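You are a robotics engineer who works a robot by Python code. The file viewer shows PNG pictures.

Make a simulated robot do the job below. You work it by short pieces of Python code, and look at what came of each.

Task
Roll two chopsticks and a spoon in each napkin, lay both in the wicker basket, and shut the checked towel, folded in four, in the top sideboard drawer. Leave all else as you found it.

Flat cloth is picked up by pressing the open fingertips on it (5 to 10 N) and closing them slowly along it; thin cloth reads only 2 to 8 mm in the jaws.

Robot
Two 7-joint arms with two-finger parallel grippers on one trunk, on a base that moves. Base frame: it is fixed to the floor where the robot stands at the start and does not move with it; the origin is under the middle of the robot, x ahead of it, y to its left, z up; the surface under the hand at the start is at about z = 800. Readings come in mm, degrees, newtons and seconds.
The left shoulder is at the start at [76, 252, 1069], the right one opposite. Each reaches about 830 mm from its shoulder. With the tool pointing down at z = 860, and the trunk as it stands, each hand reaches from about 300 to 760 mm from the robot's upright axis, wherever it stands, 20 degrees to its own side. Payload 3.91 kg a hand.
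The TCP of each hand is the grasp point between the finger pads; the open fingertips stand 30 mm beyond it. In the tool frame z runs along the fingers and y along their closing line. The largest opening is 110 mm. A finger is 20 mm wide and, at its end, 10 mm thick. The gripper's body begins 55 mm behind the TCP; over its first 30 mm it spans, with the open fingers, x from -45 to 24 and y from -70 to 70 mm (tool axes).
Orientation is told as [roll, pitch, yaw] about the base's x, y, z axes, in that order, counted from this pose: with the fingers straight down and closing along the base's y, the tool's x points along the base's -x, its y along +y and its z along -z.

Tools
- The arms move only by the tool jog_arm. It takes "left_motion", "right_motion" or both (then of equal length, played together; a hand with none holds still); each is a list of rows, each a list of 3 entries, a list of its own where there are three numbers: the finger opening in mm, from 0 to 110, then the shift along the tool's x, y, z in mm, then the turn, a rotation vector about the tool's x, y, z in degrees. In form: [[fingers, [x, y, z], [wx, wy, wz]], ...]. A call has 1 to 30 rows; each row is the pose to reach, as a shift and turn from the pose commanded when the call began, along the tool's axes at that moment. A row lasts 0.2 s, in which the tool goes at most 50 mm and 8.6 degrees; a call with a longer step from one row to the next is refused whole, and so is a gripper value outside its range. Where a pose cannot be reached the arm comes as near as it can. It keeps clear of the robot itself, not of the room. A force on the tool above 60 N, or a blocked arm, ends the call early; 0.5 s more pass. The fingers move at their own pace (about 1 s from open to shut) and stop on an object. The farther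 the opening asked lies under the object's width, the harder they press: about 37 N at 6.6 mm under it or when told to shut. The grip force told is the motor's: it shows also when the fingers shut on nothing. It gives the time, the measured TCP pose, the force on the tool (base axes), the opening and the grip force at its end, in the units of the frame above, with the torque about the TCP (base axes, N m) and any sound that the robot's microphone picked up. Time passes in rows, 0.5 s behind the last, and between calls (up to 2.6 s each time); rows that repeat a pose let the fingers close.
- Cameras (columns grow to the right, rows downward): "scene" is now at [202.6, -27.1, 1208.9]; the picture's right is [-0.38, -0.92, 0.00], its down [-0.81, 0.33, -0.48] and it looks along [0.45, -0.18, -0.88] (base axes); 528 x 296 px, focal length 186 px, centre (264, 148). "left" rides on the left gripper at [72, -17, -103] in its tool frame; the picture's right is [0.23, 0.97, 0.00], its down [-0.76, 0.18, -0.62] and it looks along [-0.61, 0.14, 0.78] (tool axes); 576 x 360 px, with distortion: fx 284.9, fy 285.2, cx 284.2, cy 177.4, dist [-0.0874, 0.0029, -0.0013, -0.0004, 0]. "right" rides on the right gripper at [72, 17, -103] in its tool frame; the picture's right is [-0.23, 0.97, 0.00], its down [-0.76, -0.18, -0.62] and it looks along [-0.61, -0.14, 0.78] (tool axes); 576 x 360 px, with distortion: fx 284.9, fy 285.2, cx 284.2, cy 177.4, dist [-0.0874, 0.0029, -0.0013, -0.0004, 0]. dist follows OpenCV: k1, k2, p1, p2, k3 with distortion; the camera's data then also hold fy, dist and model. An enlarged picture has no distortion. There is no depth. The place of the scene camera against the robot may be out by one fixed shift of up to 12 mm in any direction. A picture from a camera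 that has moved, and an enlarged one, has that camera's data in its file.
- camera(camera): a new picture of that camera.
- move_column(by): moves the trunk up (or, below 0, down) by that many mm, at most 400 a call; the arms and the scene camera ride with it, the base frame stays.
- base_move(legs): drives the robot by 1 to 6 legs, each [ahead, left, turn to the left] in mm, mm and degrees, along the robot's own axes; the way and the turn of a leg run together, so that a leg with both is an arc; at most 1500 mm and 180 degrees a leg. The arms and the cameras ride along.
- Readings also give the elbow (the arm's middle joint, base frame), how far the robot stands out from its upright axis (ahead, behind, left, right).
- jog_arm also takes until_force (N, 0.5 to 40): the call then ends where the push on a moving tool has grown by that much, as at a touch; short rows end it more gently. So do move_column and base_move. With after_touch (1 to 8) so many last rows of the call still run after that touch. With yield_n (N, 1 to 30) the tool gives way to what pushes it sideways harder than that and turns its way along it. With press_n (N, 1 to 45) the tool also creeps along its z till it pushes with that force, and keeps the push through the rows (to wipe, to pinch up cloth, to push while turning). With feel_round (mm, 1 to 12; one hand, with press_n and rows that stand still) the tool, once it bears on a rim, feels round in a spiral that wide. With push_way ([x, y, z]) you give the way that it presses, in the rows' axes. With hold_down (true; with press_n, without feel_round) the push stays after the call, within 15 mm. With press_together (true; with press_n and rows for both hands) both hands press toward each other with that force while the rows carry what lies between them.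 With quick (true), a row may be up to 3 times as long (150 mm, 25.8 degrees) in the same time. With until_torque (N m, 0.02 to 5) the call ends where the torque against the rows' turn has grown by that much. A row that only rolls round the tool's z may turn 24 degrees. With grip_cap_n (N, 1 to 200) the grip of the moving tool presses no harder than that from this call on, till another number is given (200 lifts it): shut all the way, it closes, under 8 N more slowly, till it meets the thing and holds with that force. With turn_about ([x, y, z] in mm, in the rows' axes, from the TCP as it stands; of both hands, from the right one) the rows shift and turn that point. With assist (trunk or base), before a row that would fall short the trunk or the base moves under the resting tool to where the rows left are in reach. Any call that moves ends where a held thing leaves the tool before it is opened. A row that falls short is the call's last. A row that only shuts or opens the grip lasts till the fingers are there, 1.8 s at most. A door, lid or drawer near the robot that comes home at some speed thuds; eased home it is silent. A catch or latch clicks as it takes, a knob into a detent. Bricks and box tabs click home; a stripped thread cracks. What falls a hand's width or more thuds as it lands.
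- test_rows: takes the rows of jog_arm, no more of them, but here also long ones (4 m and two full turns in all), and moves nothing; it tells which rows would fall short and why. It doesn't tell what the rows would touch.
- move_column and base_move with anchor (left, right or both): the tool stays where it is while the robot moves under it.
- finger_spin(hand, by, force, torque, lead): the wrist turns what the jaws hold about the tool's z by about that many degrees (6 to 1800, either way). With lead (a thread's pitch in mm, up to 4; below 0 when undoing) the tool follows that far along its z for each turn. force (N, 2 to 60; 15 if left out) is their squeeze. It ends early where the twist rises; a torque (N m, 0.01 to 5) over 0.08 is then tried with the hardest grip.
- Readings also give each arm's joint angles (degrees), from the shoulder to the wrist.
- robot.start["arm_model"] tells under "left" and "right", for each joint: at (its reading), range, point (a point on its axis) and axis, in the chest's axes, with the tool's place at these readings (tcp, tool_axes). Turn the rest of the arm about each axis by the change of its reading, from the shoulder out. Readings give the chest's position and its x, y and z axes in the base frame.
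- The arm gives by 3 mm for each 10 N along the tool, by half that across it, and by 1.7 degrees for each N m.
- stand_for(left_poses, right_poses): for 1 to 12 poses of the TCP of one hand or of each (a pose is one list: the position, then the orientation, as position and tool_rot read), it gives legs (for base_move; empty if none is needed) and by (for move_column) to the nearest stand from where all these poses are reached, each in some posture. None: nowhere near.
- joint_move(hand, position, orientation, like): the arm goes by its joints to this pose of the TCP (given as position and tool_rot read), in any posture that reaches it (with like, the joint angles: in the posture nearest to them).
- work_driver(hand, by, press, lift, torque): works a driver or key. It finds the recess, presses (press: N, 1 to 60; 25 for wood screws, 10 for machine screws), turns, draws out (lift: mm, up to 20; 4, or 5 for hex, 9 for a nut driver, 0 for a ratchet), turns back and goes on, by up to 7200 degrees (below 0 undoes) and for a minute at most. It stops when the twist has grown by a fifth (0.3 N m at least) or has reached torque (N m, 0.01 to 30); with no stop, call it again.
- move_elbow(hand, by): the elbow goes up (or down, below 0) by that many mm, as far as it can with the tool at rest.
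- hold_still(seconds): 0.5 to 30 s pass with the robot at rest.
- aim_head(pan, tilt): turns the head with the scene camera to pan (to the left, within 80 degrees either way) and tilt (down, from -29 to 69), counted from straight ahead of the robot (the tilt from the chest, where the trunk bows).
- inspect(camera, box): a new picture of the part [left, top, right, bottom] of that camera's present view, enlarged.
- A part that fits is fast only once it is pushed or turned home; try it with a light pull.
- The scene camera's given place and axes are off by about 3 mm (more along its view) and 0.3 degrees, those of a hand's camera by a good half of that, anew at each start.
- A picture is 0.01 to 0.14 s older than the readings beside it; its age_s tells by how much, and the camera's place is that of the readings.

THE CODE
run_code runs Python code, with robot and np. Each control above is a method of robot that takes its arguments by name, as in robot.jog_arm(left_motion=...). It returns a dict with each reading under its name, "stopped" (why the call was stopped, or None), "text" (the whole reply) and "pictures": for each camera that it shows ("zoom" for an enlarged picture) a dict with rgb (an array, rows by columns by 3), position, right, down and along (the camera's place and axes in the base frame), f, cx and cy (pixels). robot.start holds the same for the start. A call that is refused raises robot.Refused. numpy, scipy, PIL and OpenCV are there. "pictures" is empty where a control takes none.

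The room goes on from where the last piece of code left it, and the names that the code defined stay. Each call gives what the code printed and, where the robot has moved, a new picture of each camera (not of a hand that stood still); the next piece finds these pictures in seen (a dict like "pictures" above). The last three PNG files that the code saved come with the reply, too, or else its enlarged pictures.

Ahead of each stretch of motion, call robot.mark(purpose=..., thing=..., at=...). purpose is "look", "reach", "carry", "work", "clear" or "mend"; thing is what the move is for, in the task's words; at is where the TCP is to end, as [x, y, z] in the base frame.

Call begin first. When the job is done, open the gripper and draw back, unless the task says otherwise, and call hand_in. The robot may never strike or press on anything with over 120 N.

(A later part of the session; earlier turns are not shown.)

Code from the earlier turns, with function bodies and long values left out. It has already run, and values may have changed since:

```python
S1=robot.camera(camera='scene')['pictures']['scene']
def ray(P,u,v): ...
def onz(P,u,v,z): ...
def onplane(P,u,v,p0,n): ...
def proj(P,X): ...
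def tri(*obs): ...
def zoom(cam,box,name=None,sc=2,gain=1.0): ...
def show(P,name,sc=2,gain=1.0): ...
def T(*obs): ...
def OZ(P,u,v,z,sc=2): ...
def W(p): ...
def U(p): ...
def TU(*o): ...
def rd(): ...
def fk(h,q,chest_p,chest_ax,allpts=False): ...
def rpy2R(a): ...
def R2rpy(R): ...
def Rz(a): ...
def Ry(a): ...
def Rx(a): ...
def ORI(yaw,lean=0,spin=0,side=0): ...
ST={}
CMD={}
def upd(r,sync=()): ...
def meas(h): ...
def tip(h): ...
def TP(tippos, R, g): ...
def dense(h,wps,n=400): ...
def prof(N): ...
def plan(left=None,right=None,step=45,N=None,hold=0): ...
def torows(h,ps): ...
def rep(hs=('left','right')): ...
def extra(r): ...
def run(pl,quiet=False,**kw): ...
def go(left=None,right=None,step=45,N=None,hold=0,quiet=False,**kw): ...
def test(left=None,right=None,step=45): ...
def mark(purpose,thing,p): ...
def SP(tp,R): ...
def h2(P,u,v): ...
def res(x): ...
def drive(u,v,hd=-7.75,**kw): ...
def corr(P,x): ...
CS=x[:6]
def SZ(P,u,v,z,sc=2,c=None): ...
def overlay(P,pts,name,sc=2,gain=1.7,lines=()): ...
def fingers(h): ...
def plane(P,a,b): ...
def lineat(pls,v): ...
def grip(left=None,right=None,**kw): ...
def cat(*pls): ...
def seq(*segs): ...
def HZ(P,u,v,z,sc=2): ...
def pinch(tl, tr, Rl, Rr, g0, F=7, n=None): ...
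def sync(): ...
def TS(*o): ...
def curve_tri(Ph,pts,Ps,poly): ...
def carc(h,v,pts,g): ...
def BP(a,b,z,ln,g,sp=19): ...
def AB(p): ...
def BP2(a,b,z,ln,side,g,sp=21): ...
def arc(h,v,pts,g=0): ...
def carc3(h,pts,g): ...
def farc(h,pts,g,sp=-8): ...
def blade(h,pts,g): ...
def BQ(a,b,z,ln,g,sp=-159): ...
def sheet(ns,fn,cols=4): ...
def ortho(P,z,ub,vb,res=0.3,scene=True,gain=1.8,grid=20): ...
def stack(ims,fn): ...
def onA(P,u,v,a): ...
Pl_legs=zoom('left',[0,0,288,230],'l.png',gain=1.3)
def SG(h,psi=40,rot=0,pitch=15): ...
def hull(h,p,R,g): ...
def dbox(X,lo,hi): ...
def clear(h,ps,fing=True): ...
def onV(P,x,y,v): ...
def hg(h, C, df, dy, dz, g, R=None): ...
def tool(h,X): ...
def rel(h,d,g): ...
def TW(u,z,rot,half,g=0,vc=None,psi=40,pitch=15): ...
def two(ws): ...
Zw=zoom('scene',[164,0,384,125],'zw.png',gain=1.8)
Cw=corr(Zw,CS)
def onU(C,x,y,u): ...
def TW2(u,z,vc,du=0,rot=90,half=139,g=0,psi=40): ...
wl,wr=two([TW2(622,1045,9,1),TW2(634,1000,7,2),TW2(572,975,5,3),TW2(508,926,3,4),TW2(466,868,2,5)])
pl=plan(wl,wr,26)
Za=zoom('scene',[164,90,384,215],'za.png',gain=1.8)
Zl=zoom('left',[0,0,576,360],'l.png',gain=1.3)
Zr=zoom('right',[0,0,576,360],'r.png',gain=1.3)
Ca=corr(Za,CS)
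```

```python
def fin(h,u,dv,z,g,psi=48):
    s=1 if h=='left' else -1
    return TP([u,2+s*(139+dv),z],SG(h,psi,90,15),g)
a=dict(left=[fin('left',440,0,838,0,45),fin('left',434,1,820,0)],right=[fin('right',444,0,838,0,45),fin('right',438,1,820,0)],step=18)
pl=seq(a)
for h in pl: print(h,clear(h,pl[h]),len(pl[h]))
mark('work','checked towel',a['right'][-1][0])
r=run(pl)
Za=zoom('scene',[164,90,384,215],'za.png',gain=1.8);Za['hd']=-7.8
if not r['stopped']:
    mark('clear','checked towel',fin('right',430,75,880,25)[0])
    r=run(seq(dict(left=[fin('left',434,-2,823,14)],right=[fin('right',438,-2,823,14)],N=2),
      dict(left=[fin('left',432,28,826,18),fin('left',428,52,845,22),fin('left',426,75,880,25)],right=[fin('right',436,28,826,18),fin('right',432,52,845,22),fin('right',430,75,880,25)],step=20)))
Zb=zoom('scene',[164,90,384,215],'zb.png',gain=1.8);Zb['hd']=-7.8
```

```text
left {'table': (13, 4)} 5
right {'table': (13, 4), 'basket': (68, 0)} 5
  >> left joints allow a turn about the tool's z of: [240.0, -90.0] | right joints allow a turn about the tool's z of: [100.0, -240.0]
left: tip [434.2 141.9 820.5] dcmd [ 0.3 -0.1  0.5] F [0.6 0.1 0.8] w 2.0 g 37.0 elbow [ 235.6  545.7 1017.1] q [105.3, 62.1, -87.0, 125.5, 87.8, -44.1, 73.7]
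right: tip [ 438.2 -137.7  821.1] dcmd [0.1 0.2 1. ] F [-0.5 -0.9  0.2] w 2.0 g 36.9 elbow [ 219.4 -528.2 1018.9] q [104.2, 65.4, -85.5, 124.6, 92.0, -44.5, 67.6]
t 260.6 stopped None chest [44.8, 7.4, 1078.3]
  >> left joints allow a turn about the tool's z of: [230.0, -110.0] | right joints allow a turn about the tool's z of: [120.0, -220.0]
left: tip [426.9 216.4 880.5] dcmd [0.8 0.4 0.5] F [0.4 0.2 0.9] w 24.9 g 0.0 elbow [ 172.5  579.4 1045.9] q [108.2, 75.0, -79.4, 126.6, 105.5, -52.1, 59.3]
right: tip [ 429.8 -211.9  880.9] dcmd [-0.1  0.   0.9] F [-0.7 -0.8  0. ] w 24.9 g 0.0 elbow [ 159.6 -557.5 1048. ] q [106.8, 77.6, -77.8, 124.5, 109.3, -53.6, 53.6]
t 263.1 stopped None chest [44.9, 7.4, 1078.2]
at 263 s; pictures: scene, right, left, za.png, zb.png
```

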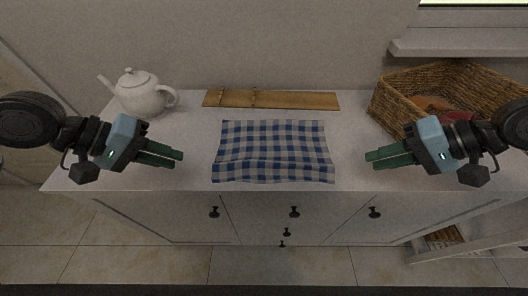

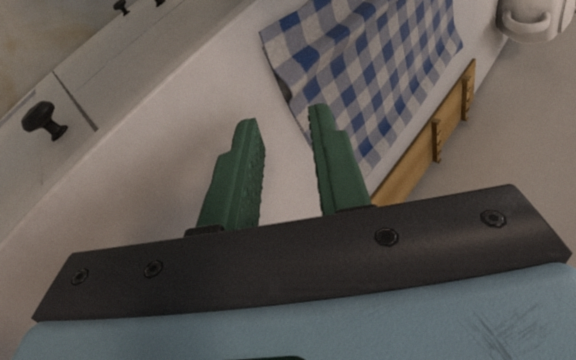

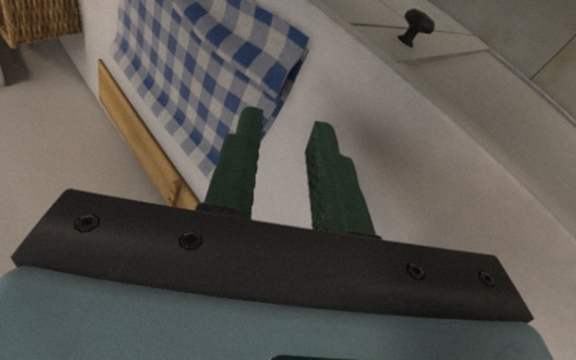

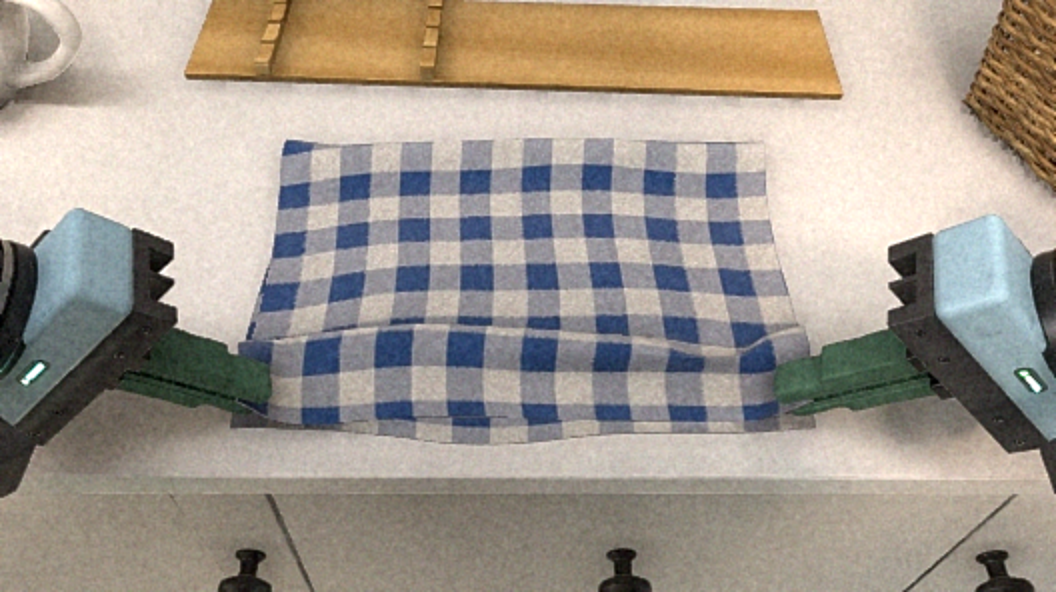

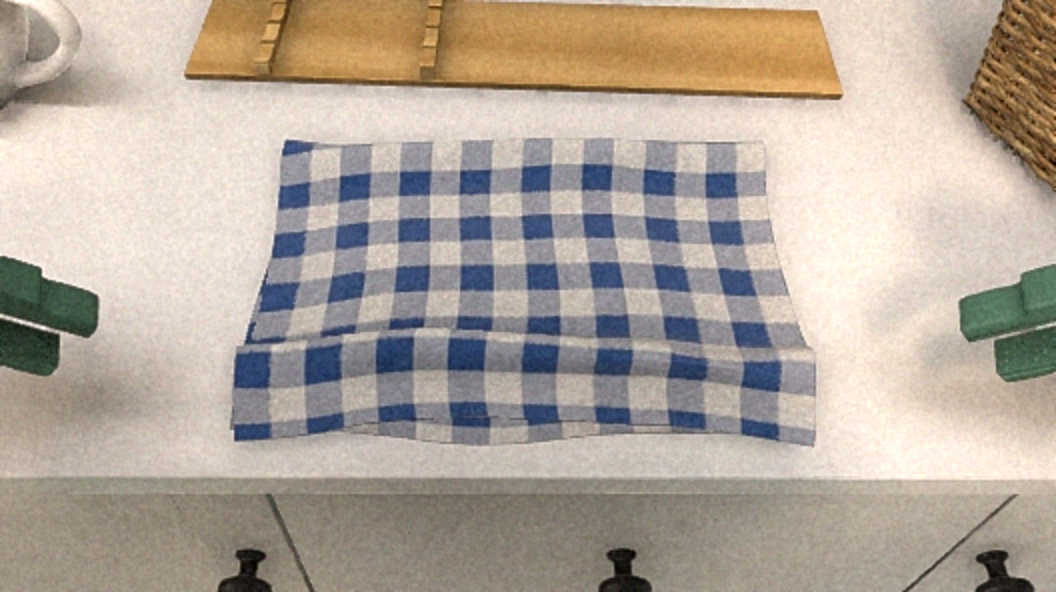

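```python
stack([ortho(Zb,804,(390,690),(-200,200),res=0.4,gain=1.5)],'a.png')
Zk=zoom('scene',[270,188,330,250],'zk.png',gain=2.0);Zk['hd']=-7.8
Zr=zoom('right',[0,0,576,360],'r.png',gain=1.5)
```

```text
at 263 s; pictures: a.png, zk.png, r.png
```

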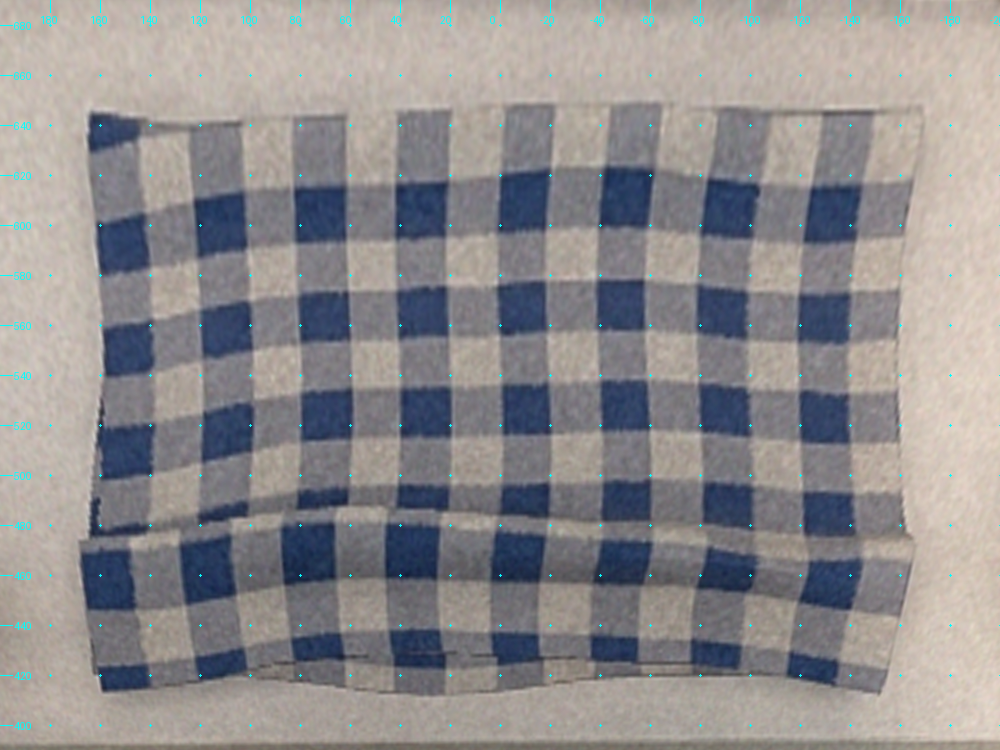

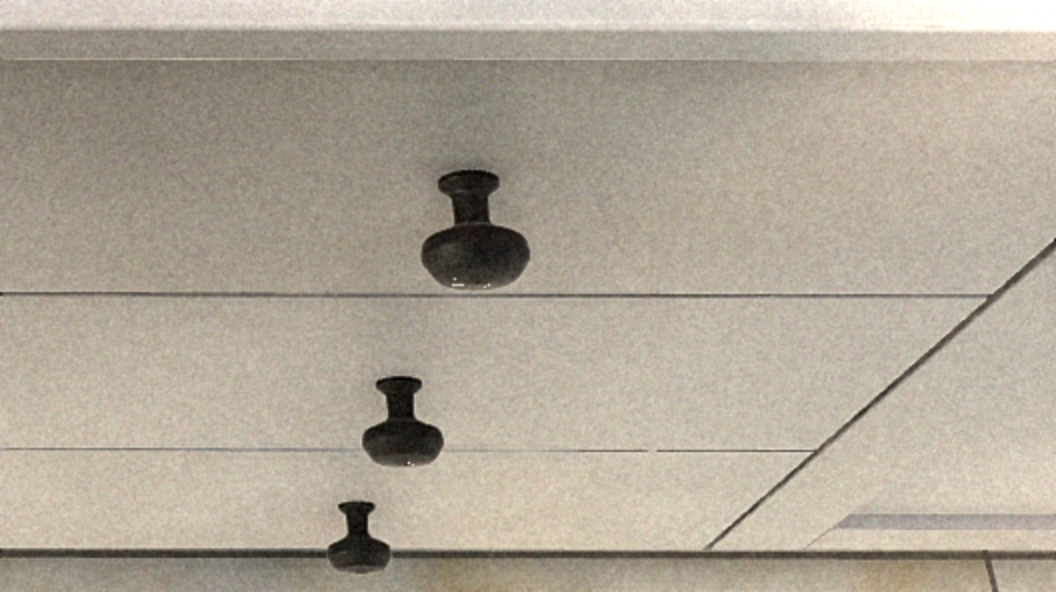

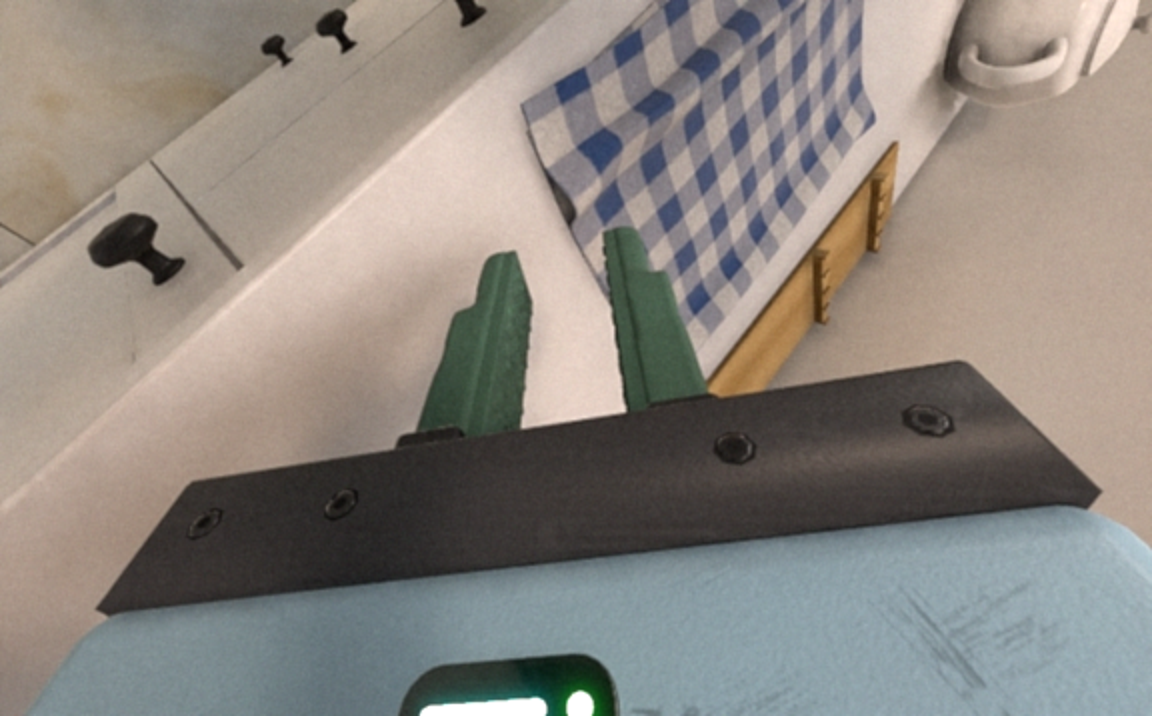

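```python
Ck=corr(Zk,CS)
print('foot',TU((Ck,469,181),(Zr,471,16)),'knob2',TU((Ck,402,440),(Zr,332,22)),'foot2',TU((Ck,399,385),(Zr,347,46)))
for u in(378,383,388): print(onU(Ck,475,255,u),onU(Ck,421,255,u),onU(Ck,530,255,u))
print(onU(Ck,469,181,405),onU(Ck,990,297,406),onU(Ck,500,60,393),onU(Ck,500,29,393))
def t2(wl,wr,b,N=30):
    x,y,h=ST['robot x, y, heading'];cur=U([x,y,0]);off=np.array([b[0]-cur[0],b[1]-cur[1],0])
    sh=lambda w:[(p-off,R,g) for p,R,g in w] if w else None
    pl=plan(sh(wl),sh(wr),N=N)
    r=robot.test_rows(**{h+'_motion':torows(h,ps) for h,ps in pl.items()})
    import re
    t=r['text'];m=re.search(r'rows? (\d+)',t)
    if m:
        i=int(m.group(1))-1;print({h:(pl[h][i][0]+off+30*pl[h][i][1][:,2]).round() for h in pl})
    print(b,t[:420])
KN=np.array([383,-67,661.])
def KP(du,lean=35,g=60,back=0,spin=0,side=0,kn=None):
    R=ORI(0,lean,spin,side);kn=KN if kn is None else kn
    return TP(kn+[du,0,0]+(12-back)*R[:,2],R,g)
for b in((-14,13),(-60,13),(-100,13),(-60,80),(-30,130)):
    t2(None,[TP([350,-150,850],ORI(5,30,0,20),50),KP(0,back=70),KP(0),KP(-240)],b)
```

```text
foot (array([402.5, -67.4, 662.9]), [2.2, 2.2]) knob2 (array([377.6, -67.7, 428.9]), [1.7, 1.7]) foot2 (array([399.7, -68.2, 426.8]), [2.2, 2.2])
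[378.  -65.4 671.6] [378.  -48.4 671.3] [378.  -82.6 671.6]
[383.  -67.9 656.2] [383.  -50.4 655.9] [383.  -85.7 656.2]
[388.  -70.5 640.8] [388.  -52.5 640.5] [388.  -88.7 640.8]
[405.  -67.1 662.3] [ 406.  -282.   540.2] [393.  -58.2 784.9] [393.  -55.4 804.6]
{'right': array([ 366., -180.,  867.])}
(-14, 13) right hand would fall short: row 6, 7, 8, 9, 10, 11, 12, 13, 14, 15, 16, 17, 18, 19, 20, 21, 22, 23, 24, 25, 26, 27, 28, 29, 30 (row 6: joint 4 at its end (1 is at the shoulder); short by 16.0 mm and 5.0 degrees; no clear posture reaches the last pose from here; it does with the base -71.0 mm ahead and 71.0 to the left; it does with the tool turned by [-14.0, 23.0, -12.0] degrees about the base axes; with assist the 
{'right': array([ 351., -165.,  858.])}
(-60, 13) right hand would fall short: row 8, 9, 10, 11, 12, 13, 14, 15 (row 8: joint 4 at its end (1 is at the shoulder); short by 8.0 mm and 3.0 degrees; the last pose is in reach with the trunk moved by 50.0 mm; with assist the robot looks for a place from which the rows are in reach)
(-100, 13) every row is in reach
{'right': array([ 350., -150.,  854.])}
(-60, 80) right hand would fall short: row 9, 10, 11, 12, 13, 14, 15, 16, 17 (row 9: joint 4 at its end (1 is at the shoulder); short by 5.0 mm and 4.0 degrees; the last pose is in reach with the trunk moved by 50.0 mm; with assist the robot looks for a place from which the rows are in reach)
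{'right': array([ 352., -148.,  858.])}
(-30, 130) right hand would fall short: row 8, 9, 10, 11, 12, 13, 14, 15, 16, 17, 18, 19, 20, 21, 22, 23, 24, 25, 26, 27, 28, 29, 30 (row 8: joint 4 at its end (1 is at the shoulder); short by 6.0 mm and 4.0 degrees; the last pose is in reach with the trunk moved by 50.0 mm; with assist the robot looks for a place from which the rows are in reach)
at 263 s; pictures: scene
```

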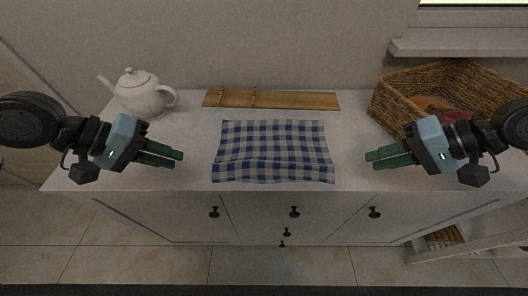

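```python
KN=np.array([380,-67,663.])
def KP(du,lean=35,g=60,back=0,roll=0,kn=None):
    R=Rx(roll)@ORI(0,lean);kn=KN if kn is None else kn
    return TP(kn+[du,0,0]+(12-back)*R[:,2],R,g)
import re
def t2(wl,wr,b,N=30,show=True):
    x,y,h=ST['robot x, y, heading'];cur=U([x,y,0]);off=np.array([b[0]-cur[0],b[1]-cur[1],0])
    sh=lambda w:[(p-off,R,g) for p,R,g in w] if w else None
    pl=plan(sh(wl),sh(wr),N=N)
    t=robot.test_rows(**{h+'_motion':torows(h,ps) for h,ps in pl.items()})['text']
    out=[]
    for m in re.finditer(r'(left|right) hand would fall short: row ([\d, ]+)\(row \d+: ([^;]*); ([^;]*);',t):
        h=m.group(1);ii=[int(k)-1 for k in m.group(2).replace(',',' ').split()]
        f=lambda i:(pl[h][i][0]+off+30*pl[h][i][1][:,2]).round()
        out.append(f"{h} rows {ii[0]+1}-{ii[-1]+1} {f(ii[0])}..{f(ii[-1])} {m.group(3)} {m.group(4)}")
    print(b,out or t[:200])
for b in((-60,13),(-80,13),(-60,70),(-80,70)):
  for roll in(0,30):
    print('roll',roll,end=' ')
    t2(None,[TP([420,-170,860],ORI(5,20,0,30),50),KP(0,back=110,roll=roll),KP(0,roll=roll),KP(-250,roll=roll)],b)
for b in((-60,13),(-80,13),(-60,70),(-80,70)):
  for ln in(8,16):
    print('lean',ln,end=' ')
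    t2([TP([450,100,900],ORI(0,0,0,-20),35),TP([430,1,801],ORI(0),35)],[TP([560,-100,900],ORI(0,ln,0,20),35),TP([615,1,803],ORI(0,ln),35),TP([615,1,980],ORI(0,ln),35)],b)
```

```text
roll 0 (-60, 13) ["right rows 29-30 [148. -67. 653.]..[137. -67. 653.] the arm would meet the robot's body short by 5.0 mm and 0.0 degrees"]
roll 30 (-60, 13) ['right rows 13-30 [ 339. -124.  769.]..[137. -62. 654.] joint 4 at its end (1 is at the shoulder) short by 14.0 mm and 2.0 degrees']
roll 0 (-80, 13) every row is in reach
roll 30 (-80, 13) every row is in reach
roll 0 (-60, 70) ['right rows 13-30 [347. -90. 788.]..[137. -67. 653.] joint 4 at its end (1 is at the shoulder) short by 27.0 mm and 3.0 degrees']
roll 30 (-60, 70) ['right rows 14-14 [ 328. -116.  750.]..[ 328. -116.  750.] joint 4 at its end (1 is at the shoulder) short by 26.0 mm and 3.0 degrees']
roll 0 (-80, 70) every row is in reach
roll 30 (-80, 70) every row is in reach
lean 8 (-60, 13) every row is in reach
lean 16 (-60, 13) every row is in reach
lean 8 (-80, 13) ["right rows 27-30 [615.   1. 935.]..[615.   1. 980.] the arm would meet the robot's body short by 5.0 mm and 0.0 degrees"]
lean 16 (-80, 13) every row is in reach
lean 8 (-60, 70) every row is in reach
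lean 16 (-60, 70) every row is in reach
lean 8 (-80, 70) every row is in reach
lean 16 (-80, 70) every row is in reach
at 263 s; pictures: scene
```

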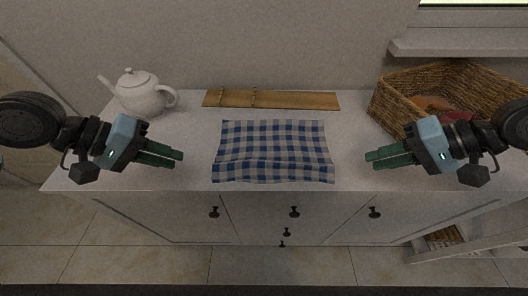

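```python
print([HZ(Pl_legs,x,y,0) for x,y in((0,0),(0,200),(0,400),(0,715))])
for nm in('S1','L0','R0'):
    P=globals()[nm];H,Wd=P['rgb'].shape[:2];print(nm,U(np.array(P['along'])*100))
show(S1,'a.png',2,1.2)
def DW(u,z,ln,half=92,g=0,vc=-67): return TP([u,vc+half,z],ORI(-90,ln),g),TP([u,vc-half,z],ORI(90,ln),g)
for b in((-80,20),(-80,50)):
    t2(None,[TP([420,-170,860],ORI(5,20,0,30),50),KP(0,back=110),KP(0),KP(-255)],b)
    t2([TP([450,100,900],ORI(0,0,0,-20),35),TP([430,1,801],ORI(0),35),TP([430,1,980],ORI(0),35)],[TP([560,-100,900],ORI(90,10,0,20),35),TP([612,1,803],ORI(180,10),35),TP([612,1,980],ORI(180,10),35)],b)
    wl,wr=two([DW(400,980,0),DW(250,950,0),DW(240,730,0),DW(310,650,10),DW(390,575,22)])
    t2(wl,wr,b)
```

```text
[array([-560.1,  -25.7,    0. ]), array([-670.3, -262.4,    0. ]), array([-820.1, -584.3,    0. ]), array([-1208.1, -1418.1,     0. ])]
S1 [ 44.2 -68.9 -57.4]
L0 [ 57.6  23.  -78.4]
R0 [ 61.6  -5.7 -78.6]
(-80, 20) every row is in reach
(-80, 20) ["right rows 24-30 [610.  -1. 806.]..[612.   1. 980.] the arm would meet the robot's body short by 9.0 mm and 329.0 degrees"]
(-80, 20) every row is in reach
(-80, 50) every row is in reach
(-80, 50) ['right rows 24-30 [610.  -1. 806.]..[612.   1. 980.] the arm is stretched short by 9.0 mm and 309.0 degrees']
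(-80, 50) ['right rows 21-23 [ 243. -159.  861.]..[ 240. -159.  778.] joint 4 at its end (1 is at the shoulder) short by 22.0 mm and 0.0 degrees']
at 263 s; pictures: scene, a.png
```

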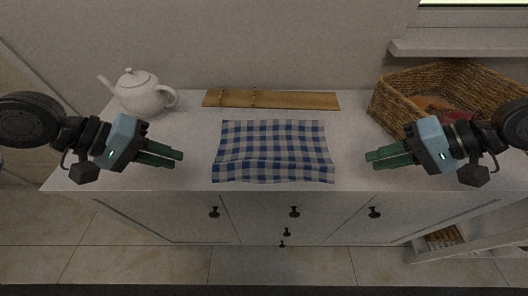

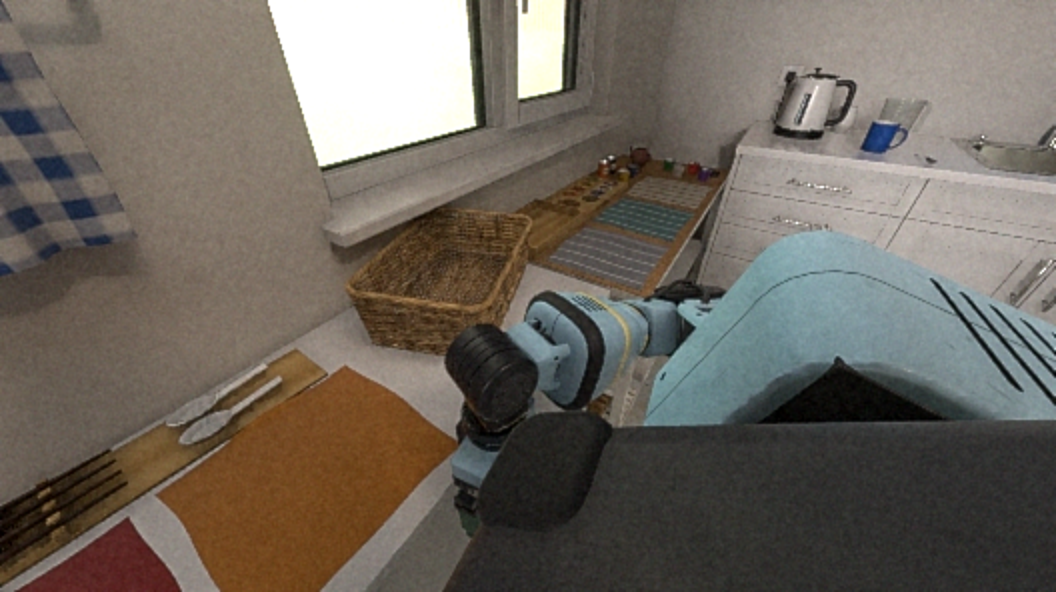

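```python
def DW(u,z,ln,half=91,g=0,vc=-67,sp=-90,ln2=None):
    # pair of hands; sp=0: right hand far, left near; sp=-90: side by side
    d=Rz(sp)@np.array([1.,0,0]);c=np.array([u,vc,z])
    return TP(c-half*d,ORI(sp,ln),g),TP(c+half*d,ORI(sp,ln if ln2 is None else ln2),g)
for b in((-75,20),(-75,40),(-85,30)):
    t2(None,[TP([430,-170,860],ORI(5,20,0,30),50),KP(0,back=110),KP(0),KP(-255)],b)
    wl,wr=two([DW(521,900,0,vc=1,sp=0,ln2=10),DW(521,802,0,vc=1,sp=0,ln2=10),DW(521,980,0,vc=1,sp=0,ln2=10)])
    t2(wl,wr,b)
    wl,wr=two([DW(500,980,0,vc=-10,sp=-20,ln2=8),DW(400,970,0,vc=-45,sp=-70),DW(300,900,0),DW(240,730,0),DW(310,650,10),DW(390,575,22)])
    t2(wl,wr,b)
```

```text
(-75, 20) ["right rows 30-30 [132. -67. 653.]..[132. -67. 653.] the arm would meet the robot's body short by 7.0 mm and 0.0 degrees"]
(-75, 20) ['left rows 30-30 [430.   1. 980.]..[430.   1. 980.] the arm would meet the other arm short by 4.0 mm and 0.0 degrees', 'right rows 29-30 [612.   1. 973.]..[612.   1. 980.] the arm would meet the other arm short by 12.0 mm and 0.0 degrees']
(-75, 20) ['right rows 22-30 [ 256. -158.  812.]..[ 390. -158.  575.] joint 1, 7 at its end (1 is at the shoulder) short by 41.0 mm and 0.0 degrees']
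(-75, 40) ["right rows 30-30 [132. -67. 653.]..[132. -67. 653.] the arm would meet the robot's body short by 7.0 mm and 0.0 degrees"]
(-75, 40) every row is in reach
(-75, 40) ['right rows 22-30 [ 255. -158.  808.]..[ 390. -158.  575.] joint 1, 3, 7 at its end (1 is at the shoulder) short by 31.0 mm and 0.0 degrees']
(-85, 30) every row is in reach
(-85, 30) ['left rows 22-22 [430.   1. 831.]..[430.   1. 831.] the arm would meet the other arm short by 17.0 mm and 0.0 degrees', 'right rows 21-21 [612.   1. 809.]..[612.   1. 809.] the arm would meet the other arm short by 16.0 mm and 0.0 degrees']
(-85, 30) ['right rows 22-30 [ 256. -158.  812.]..[ 390. -158.  575.] joint 1, 3, 7 at its end (1 is at the shoulder) short by 21.0 mm and 0.0 degrees']
at 263 s; pictures: scene
```

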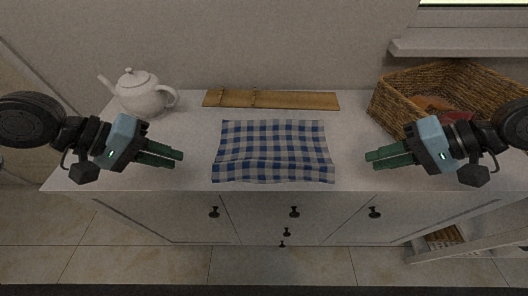

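```python
_torows0=torows
def torows(h,ps):
    rows=_torows0(h,ps);prev=np.zeros(3)
    for x in rows:
        w=np.array(x[2],float);a=np.linalg.norm(w)
        if a>90:
            alt=w*(a-360)/a
            if np.linalg.norm(alt-prev)<np.linalg.norm(w-prev): w=alt
        x[2]=[float(k) for k in w];prev=w
    return rows
def DW(u,z,ln,half=95,g=0,vc=-67,sp=-90,ln2=None):
    d=Rz(sp)@np.array([1.,0,0]);c=np.array([u,vc,z])
    return TP(c-half*d,ORI(sp,ln),g),TP(c+half*d,ORI(sp+180,ln if ln2 is None else ln2),g)
for b in((-80,30),(-80,50),(-80,70)):
    t2(None,[TP([430,-170,860],ORI(5,20,0,30),50),KP(0,back=110),KP(0),KP(-250)],b)
    wl,wr=two([DW(525,900,3,vc=1,sp=0,ln2=10),DW(525,802,3,vc=1,sp=0,ln2=10),DW(525,980,3,vc=1,sp=0,ln2=10)])
    t2(wl,[TP([520,-180,900],ORI(90,10,0,20),35)]+wr,b)
    wl,wr=two([DW(400,970,0,vc=-45,sp=-70),DW(300,880,0),DW(245,725,0),DW(310,650,10),DW(390,575,22)])
    t2(wl,wr,b)
```

```text
(-80, 30) every row is in reach
(-80, 30) ['right rows 25-25 [620.   1. 829.]..[620.   1. 829.] the arm would meet the other arm short by 13.0 mm and 0.0 degrees']
(-80, 30) every row is in reach
(-80, 50) every row is in reach
(-80, 50) every row is in reach
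(-80, 50) every row is in reach
(-80, 70) every row is in reach
(-80, 70) every row is in reach
(-80, 70) every row is in reach
at 263 s; pictures: scene
```

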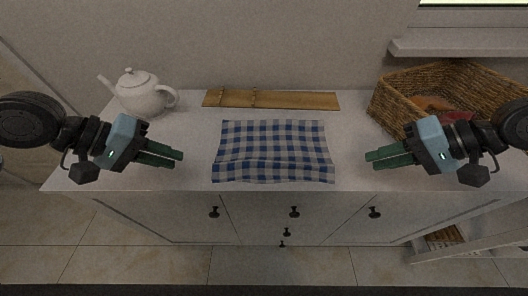

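```python
mark('reach','top sideboard drawer',KP(0,back=65)[0])
r=drive(-80,58)
wr=[TP([352,-115,805],ORI(8,30,0,22),45),KP(0,back=65,g=60)]
pl=plan(right=wr,step=40);print(clear('right',pl['right']))
t=robot.test_rows(right_motion=torows('right',pl['right']))['text'];print(t)
if t.startswith('every'):
    r=run(pl)
Zr=zoom('right',[120,0,460,260],'r.png',gain=1.8)
Zk=zoom('scene',[230,130,380,240],'zk.png',gain=1.8);Zk['hd']=ST['robot x, y, heading'][2]
```

```text
base [-84.6  56.1   0. ] -7.5 [480.0, 310.0, 630.0, 640.0]
left: tip [358.5 261.7 880. ] dcmd [0. 0. 0.] F [0.7 0.1 0.8] w 24.9 g 0.1 elbow [ 103.8  623.7 1046.1] q [108.2, 75.0, -79.4, 126.6, 105.5, -52.1, 59.3]
right: tip [ 362.4 -166.5  881. ] dcmd [0. 0. 0.] F [-0.2 -0.5  0.4] w 24.9 g 0.0 elbow [  92.8 -512.1 1048. ] q [106.8, 77.6, -77.8, 124.5, 109.3, -53.6, 53.6]
t 264.5 stopped None chest [-16.4, 61.1, 1078.2]
{'table': (23, 6)}
every row is in reach
  >> right joints allow a turn about the tool's z of: [160.0, -310.0]
right: tip [349.  -66.4 706.2] dcmd [-0.6  0.6 -0.3] F [-0.5 -0.2 -0.3] w 60.8 g 0.0 elbow [ 227.6 -373.7  910.9] q [88.6, 37.8, -95.3, 131.3, 18.3, -92.1, 95.2]
t 267.3 stopped None chest [-16.4, 61.0, 1078.4]
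at 267 s; pictures: scene, right, left, r.png, zk.png
```

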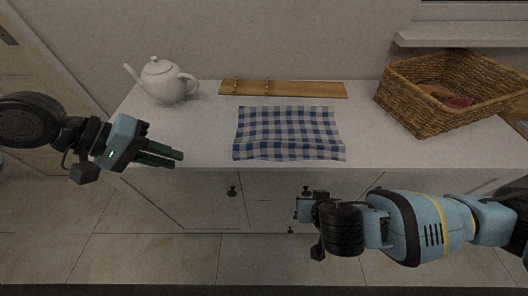

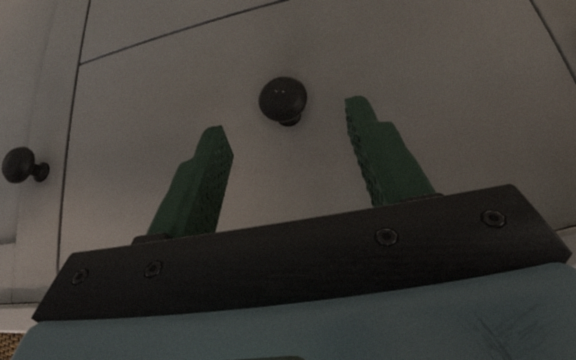

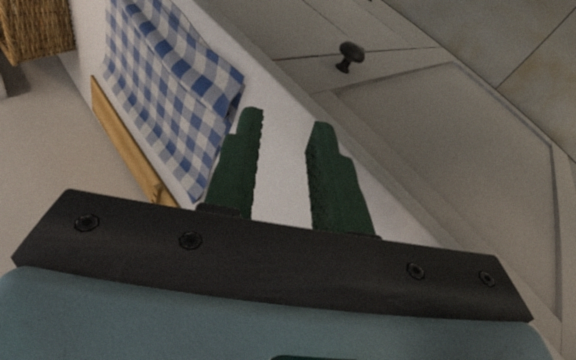

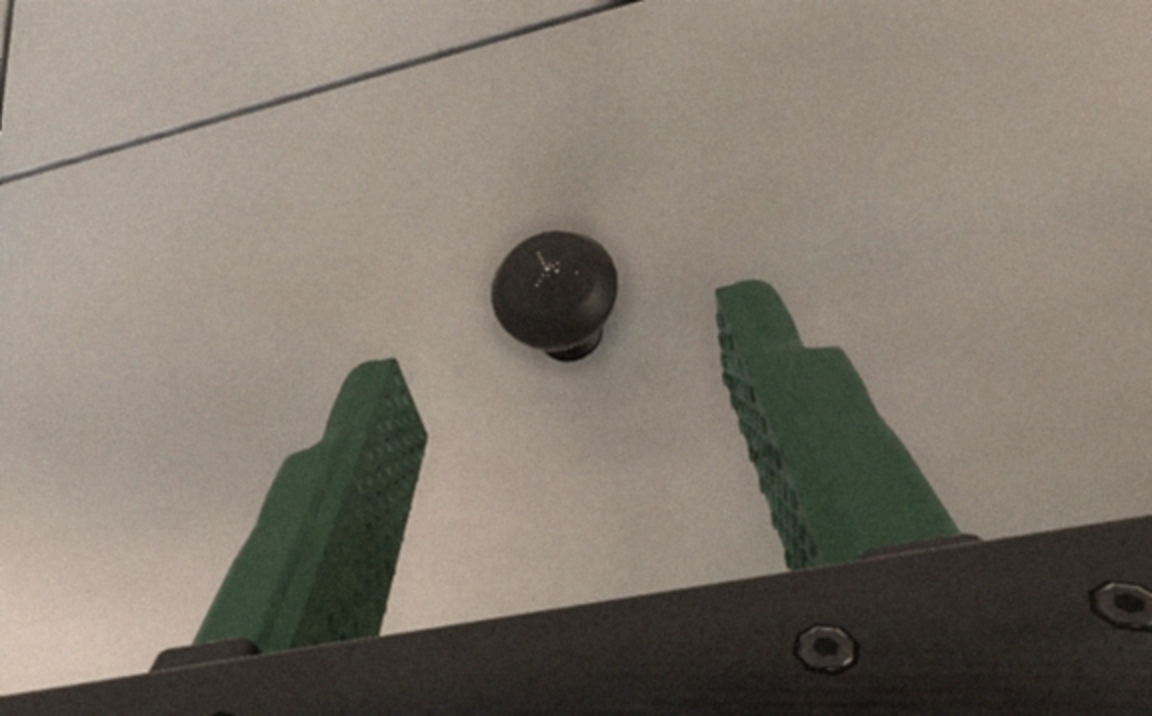

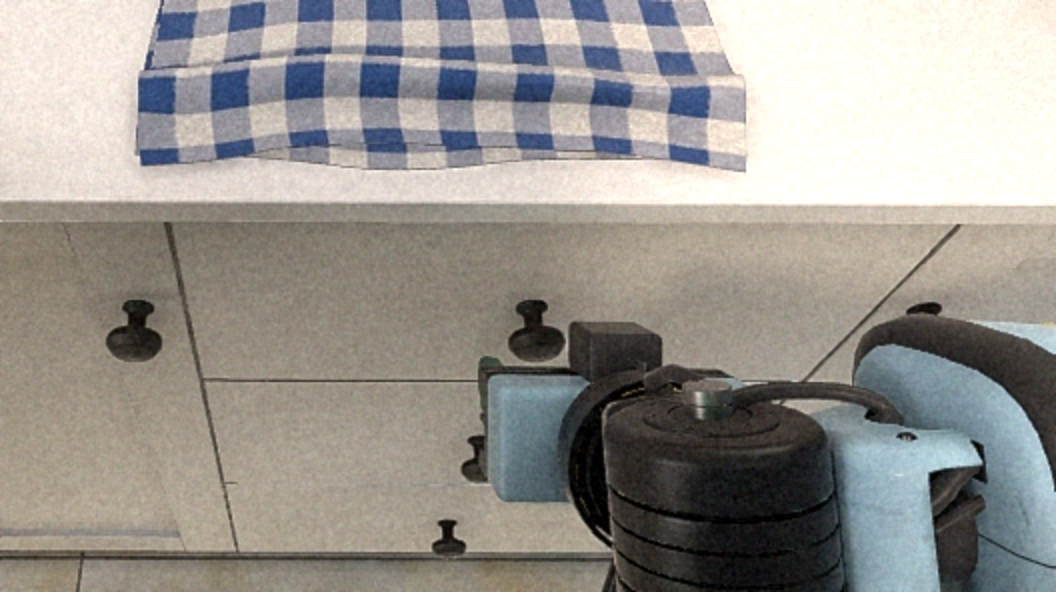

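```python
Ck=corr(Zk,CS)
X,e=TU((Ck,536,343),(Zr,555,292));print(X,e,tool('right',X))
print('foot',TU((Ck,532,305),(Zr,574,338)))
d=np.linalg.norm(W(X)-Zr['position']);print('dia',126/2/Zr['f']*d)
print('drawer bottom',[onU(Zr,x,y,405) for x,y in((0,182),(620,6))])
print('towel',[SZ(Zk,x,y,804) for x,y in((141,165),(746,171))],'edge',SZ(Zk,500,204,800))
```

```text
[379.  -67.1 668.1] [1.4, 1.4] [-2.6 -0.6 48.4]
foot (array([403.3, -67. , 669.1]), [0.8, 0.8])
dia 33.672888809483595
drawer bottom [array([ 405. , -273.2,  554.2]), array([405. , -36.1, 551.7])]
towel [array([414.1, 158.2, 804. ]), array([ 413.5, -153.1,  804. ])] edge [394.9 -25.2 800. ]
at 267 s; pictures: none, as the robot has not moved
```

```python
KN=np.array([379,-67,668.])
mark('reach','top sideboard drawer',KP(0,back=-1)[0])
r=run(seq(dict(right=[KP(0,back=-1,g=52)],N=3),('g',{'right':24})))
if not r['stopped']:
    mark('work','top sideboard drawer',KP(-20,back=-1)[0])
    r=go(right=[KP(-20,back=-1,g=24)],N=3,until_force=25)
Zr=zoom('right',[0,0,576,360],'r.png',gain=1.8)
```

```text
>> right joints allow a turn about the tool's z of: [160.0, -310.0]
right: tip [386.6 -69.  656.5] dcmd [ 0.1 -1.8 -0.8] F [-0.7 -3.6  0.4] w 34.2 g 37.5 elbow [ 225.6 -368.   902. ] q [87.2, 36.6, -96.9, 119.5, 16.3, -81.8, 93.2]
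t 269.3 stopped None chest [-16.4, 60.9, 1078.2]
  >> right joints allow a turn about the tool's z of: [150.0, -310.0]
right: tip [368.1 -69.4 656.1] dcmd [0. 0. 0.] F [ 2.9 -2.5 -0.1] w 34.2 g 37.1 elbow [ 219.9 -369.9  896.9] q [85.6, 37.1, -97.4, 122.3, 14.1, -84.1, 94.4]
t 270.5 stopped None chest [-16.3, 60.8, 1078.2]
at 271 s; pictures: scene, right, r.png
```

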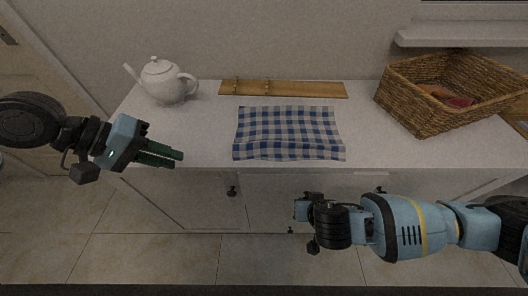

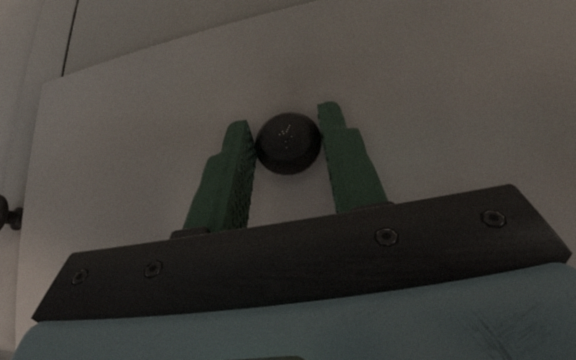

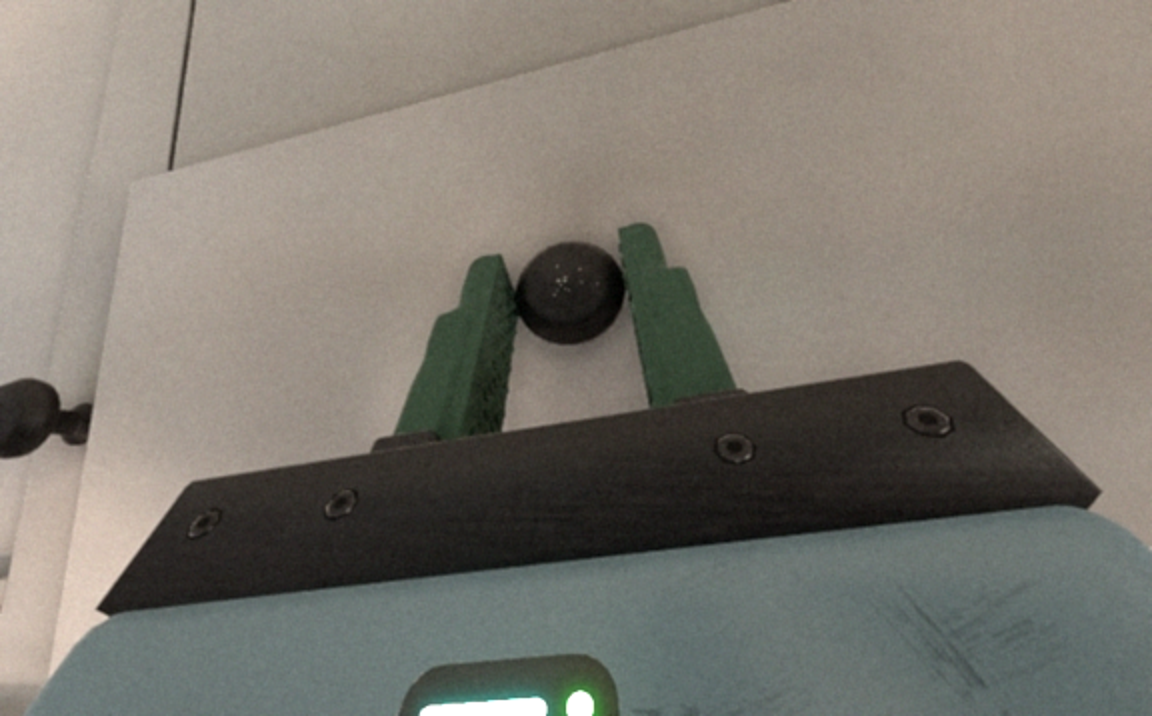

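```python
p,R=meas('right')
mark('work','top sideboard drawer',p+[-152,0,0])
r=go(right=[(p+[-152,0,0],CMD['right'][1],24)],step=24,yield_n=6)
def armpts(h):
    tcp,Rt,pts=fk(h,ST[h+'_joint angles'],np.array(ST['chest position']),ST['chest axes'],True);return [U(q) for q in pts]
print(armpts('right'))
Zk=zoom('scene',[200,130,400,280],'zk.png',gain=1.8);Zk['hd']=ST['robot x, y, heading'][2]
Zl=zoom('left',[0,0,576,360],'l.png',gain=1.5)
```

```text
>> right joints allow a turn about the tool's z of: [130.0, -320.0]
right: tip [216.4 -70.8 654.9] dcmd [0. 0. 0.] F [ 2.5 -4.6 -3.3] w 34.2 g 37.6 elbow [ 162.3 -369.5  839. ] q [69.9, 36.7, -106.0, 139.0, -7.5, -103.1, 101.0]
t 272.6 stopped None chest [-16.1, 60.6, 1078.2]
[array([  -6.6, -124.1, 1067.6]), array([  -6.4, -194.1, 1067.5]), array([  43. , -253.5, 1004.3]), array([ 162.4, -369.2,  838.4]), array([ 147. , -269.5,  818.7]), array([ 87.3, -69.8, 833.2]), array([119.5, -70.1, 788.5])]
at 273 s; pictures: scene, right, zk.png, l.png
```

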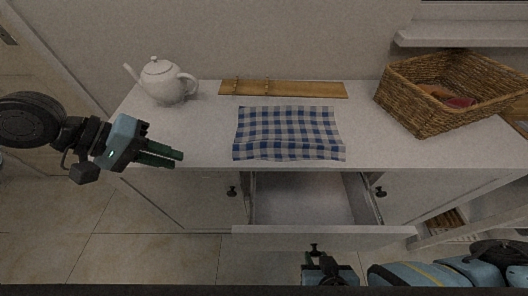

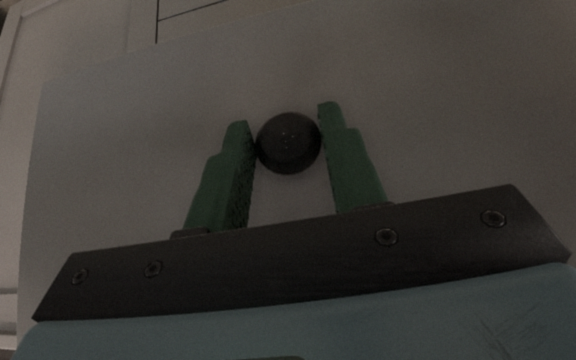

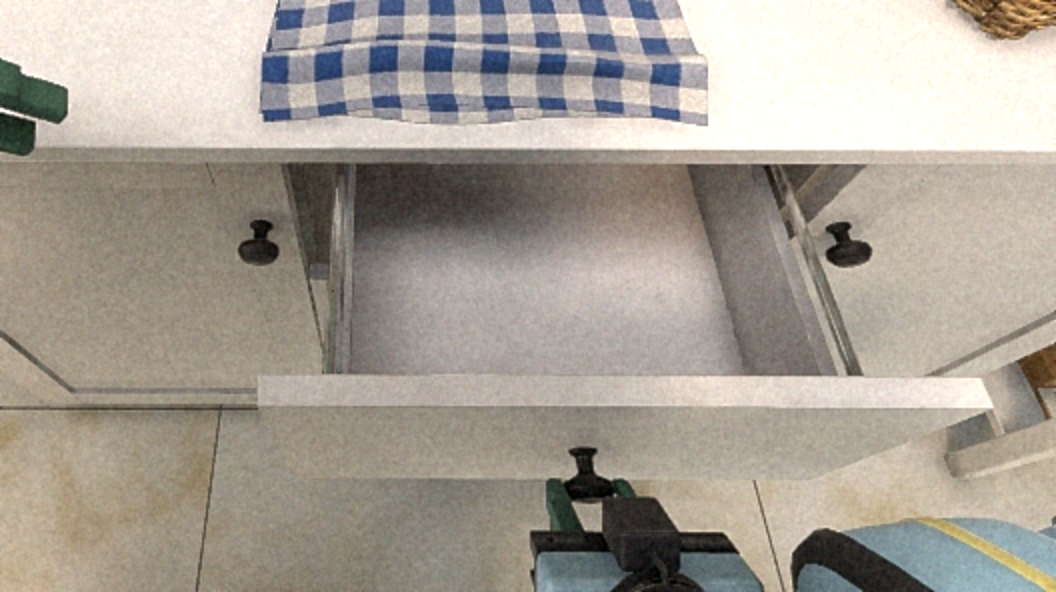

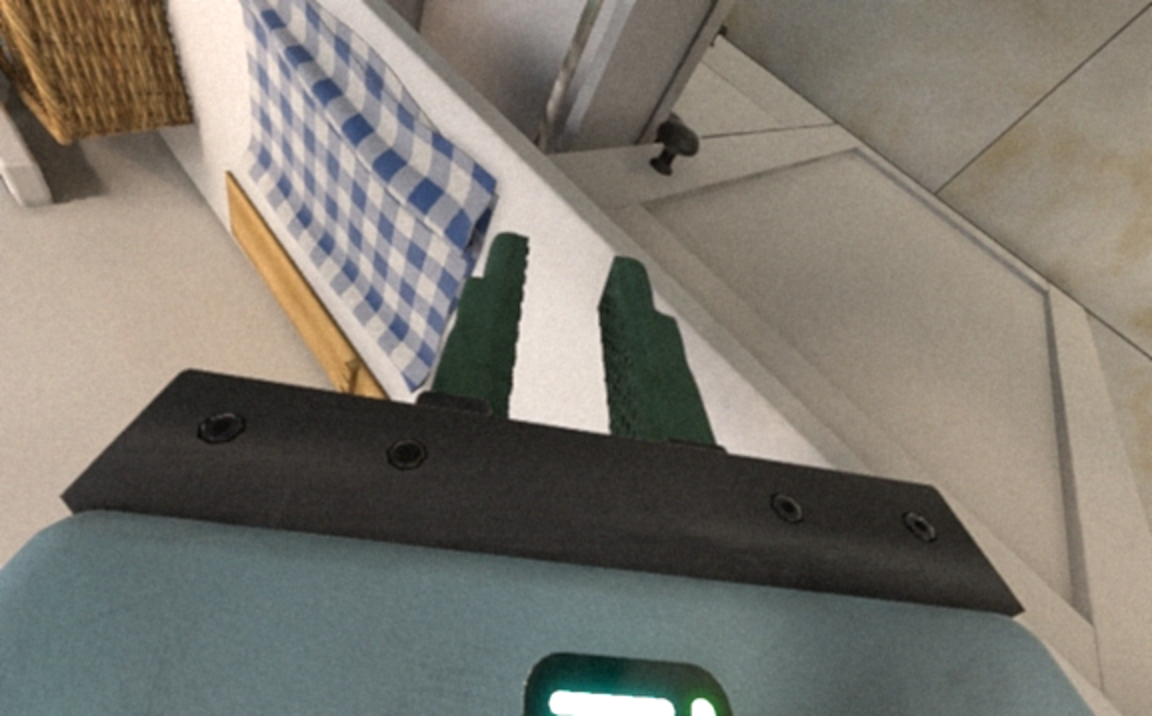

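```python
Ck=corr(Zk,CS)
print('front top',[SZ(Zk,x,y,781) for x,y in((258,376),(258,407),(980,378),(992,408))])
print('front bottom',onU(Ck,820,479,234))
print('forearm',[SZ(Zk,x,y,830) for x,y in((830,530),(920,518),(980,518),(1030,528),(1055,520))])
def onVs(C,x,y,v):
    p0=U(OZ(C,x,y,800));p1=U(OZ(C,x,y,500));t=(v-p0[1])/(p1[1]-p0[1]);return (p0+t*(p1-p0)).round()
for w in(165,175,185):
    print(w,'R floor',onVs(Ck,688,166,-67-w),onVs(Ck,742,374,-67-w),'R top',onVs(Ck,752,166,-67-w),onVs(Ck,822,374,-67-w),'L top',onVs(Ck,350,166,-67+w),onVs(Ck,343,372,-67+w),'L floor',onVs(Ck,356,166,-67+w),onVs(Ck,351,372,-67+w))
Zq=zoom('scene',[235,165,275,235],'zq.png',gain=2.0)
Zs=zoom('scene',[330,190,528,296],'zs.png',gain=1.6);Zs['hd']=Zk['hd']
```

```text
front top [array([249.3, 146.6, 781. ]), array([232.2, 144.5, 781. ]), array([ 251.7, -280.1,  781. ]), array([ 235.1, -279. ,  781. ])]
front bottom [ 234.  -288.5  549.5]
forearm [array([ 169.1, -138.2,  830. ]), array([ 174.3, -182.7,  830. ]), array([ 174.5, -211.2,  830. ]), array([ 170.7, -232.9,  830. ]), array([ 173.9, -246.5,  830. ])]
165 R floor [ 506. -232.  591.] [ 307. -232.  583.] R top [ 440. -232.  704.] [ 275. -232.  703.] L top [397.  98. 773.] [260.  98. 754.] L floor [450.  98. 681.] [291.  98. 637.]
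175 R floor [ 519. -242.  570.] [ 313. -242.  562.] R top [ 451. -242.  686.] [ 280. -242.  685.] L top [500. 108. 596.] [310. 108. 569.] L floor [575. 108. 468.] [354. 108. 408.]
185 R floor [ 531. -252.  548.] [ 319. -252.  540.] R top [ 461. -252.  669.] [ 285. -252.  668.] L top [604. 118. 418.] [361. 118. 383.] L floor [699. 118. 255.] [417. 118. 179.]
at 273 s; pictures: zq.png, zs.png
```

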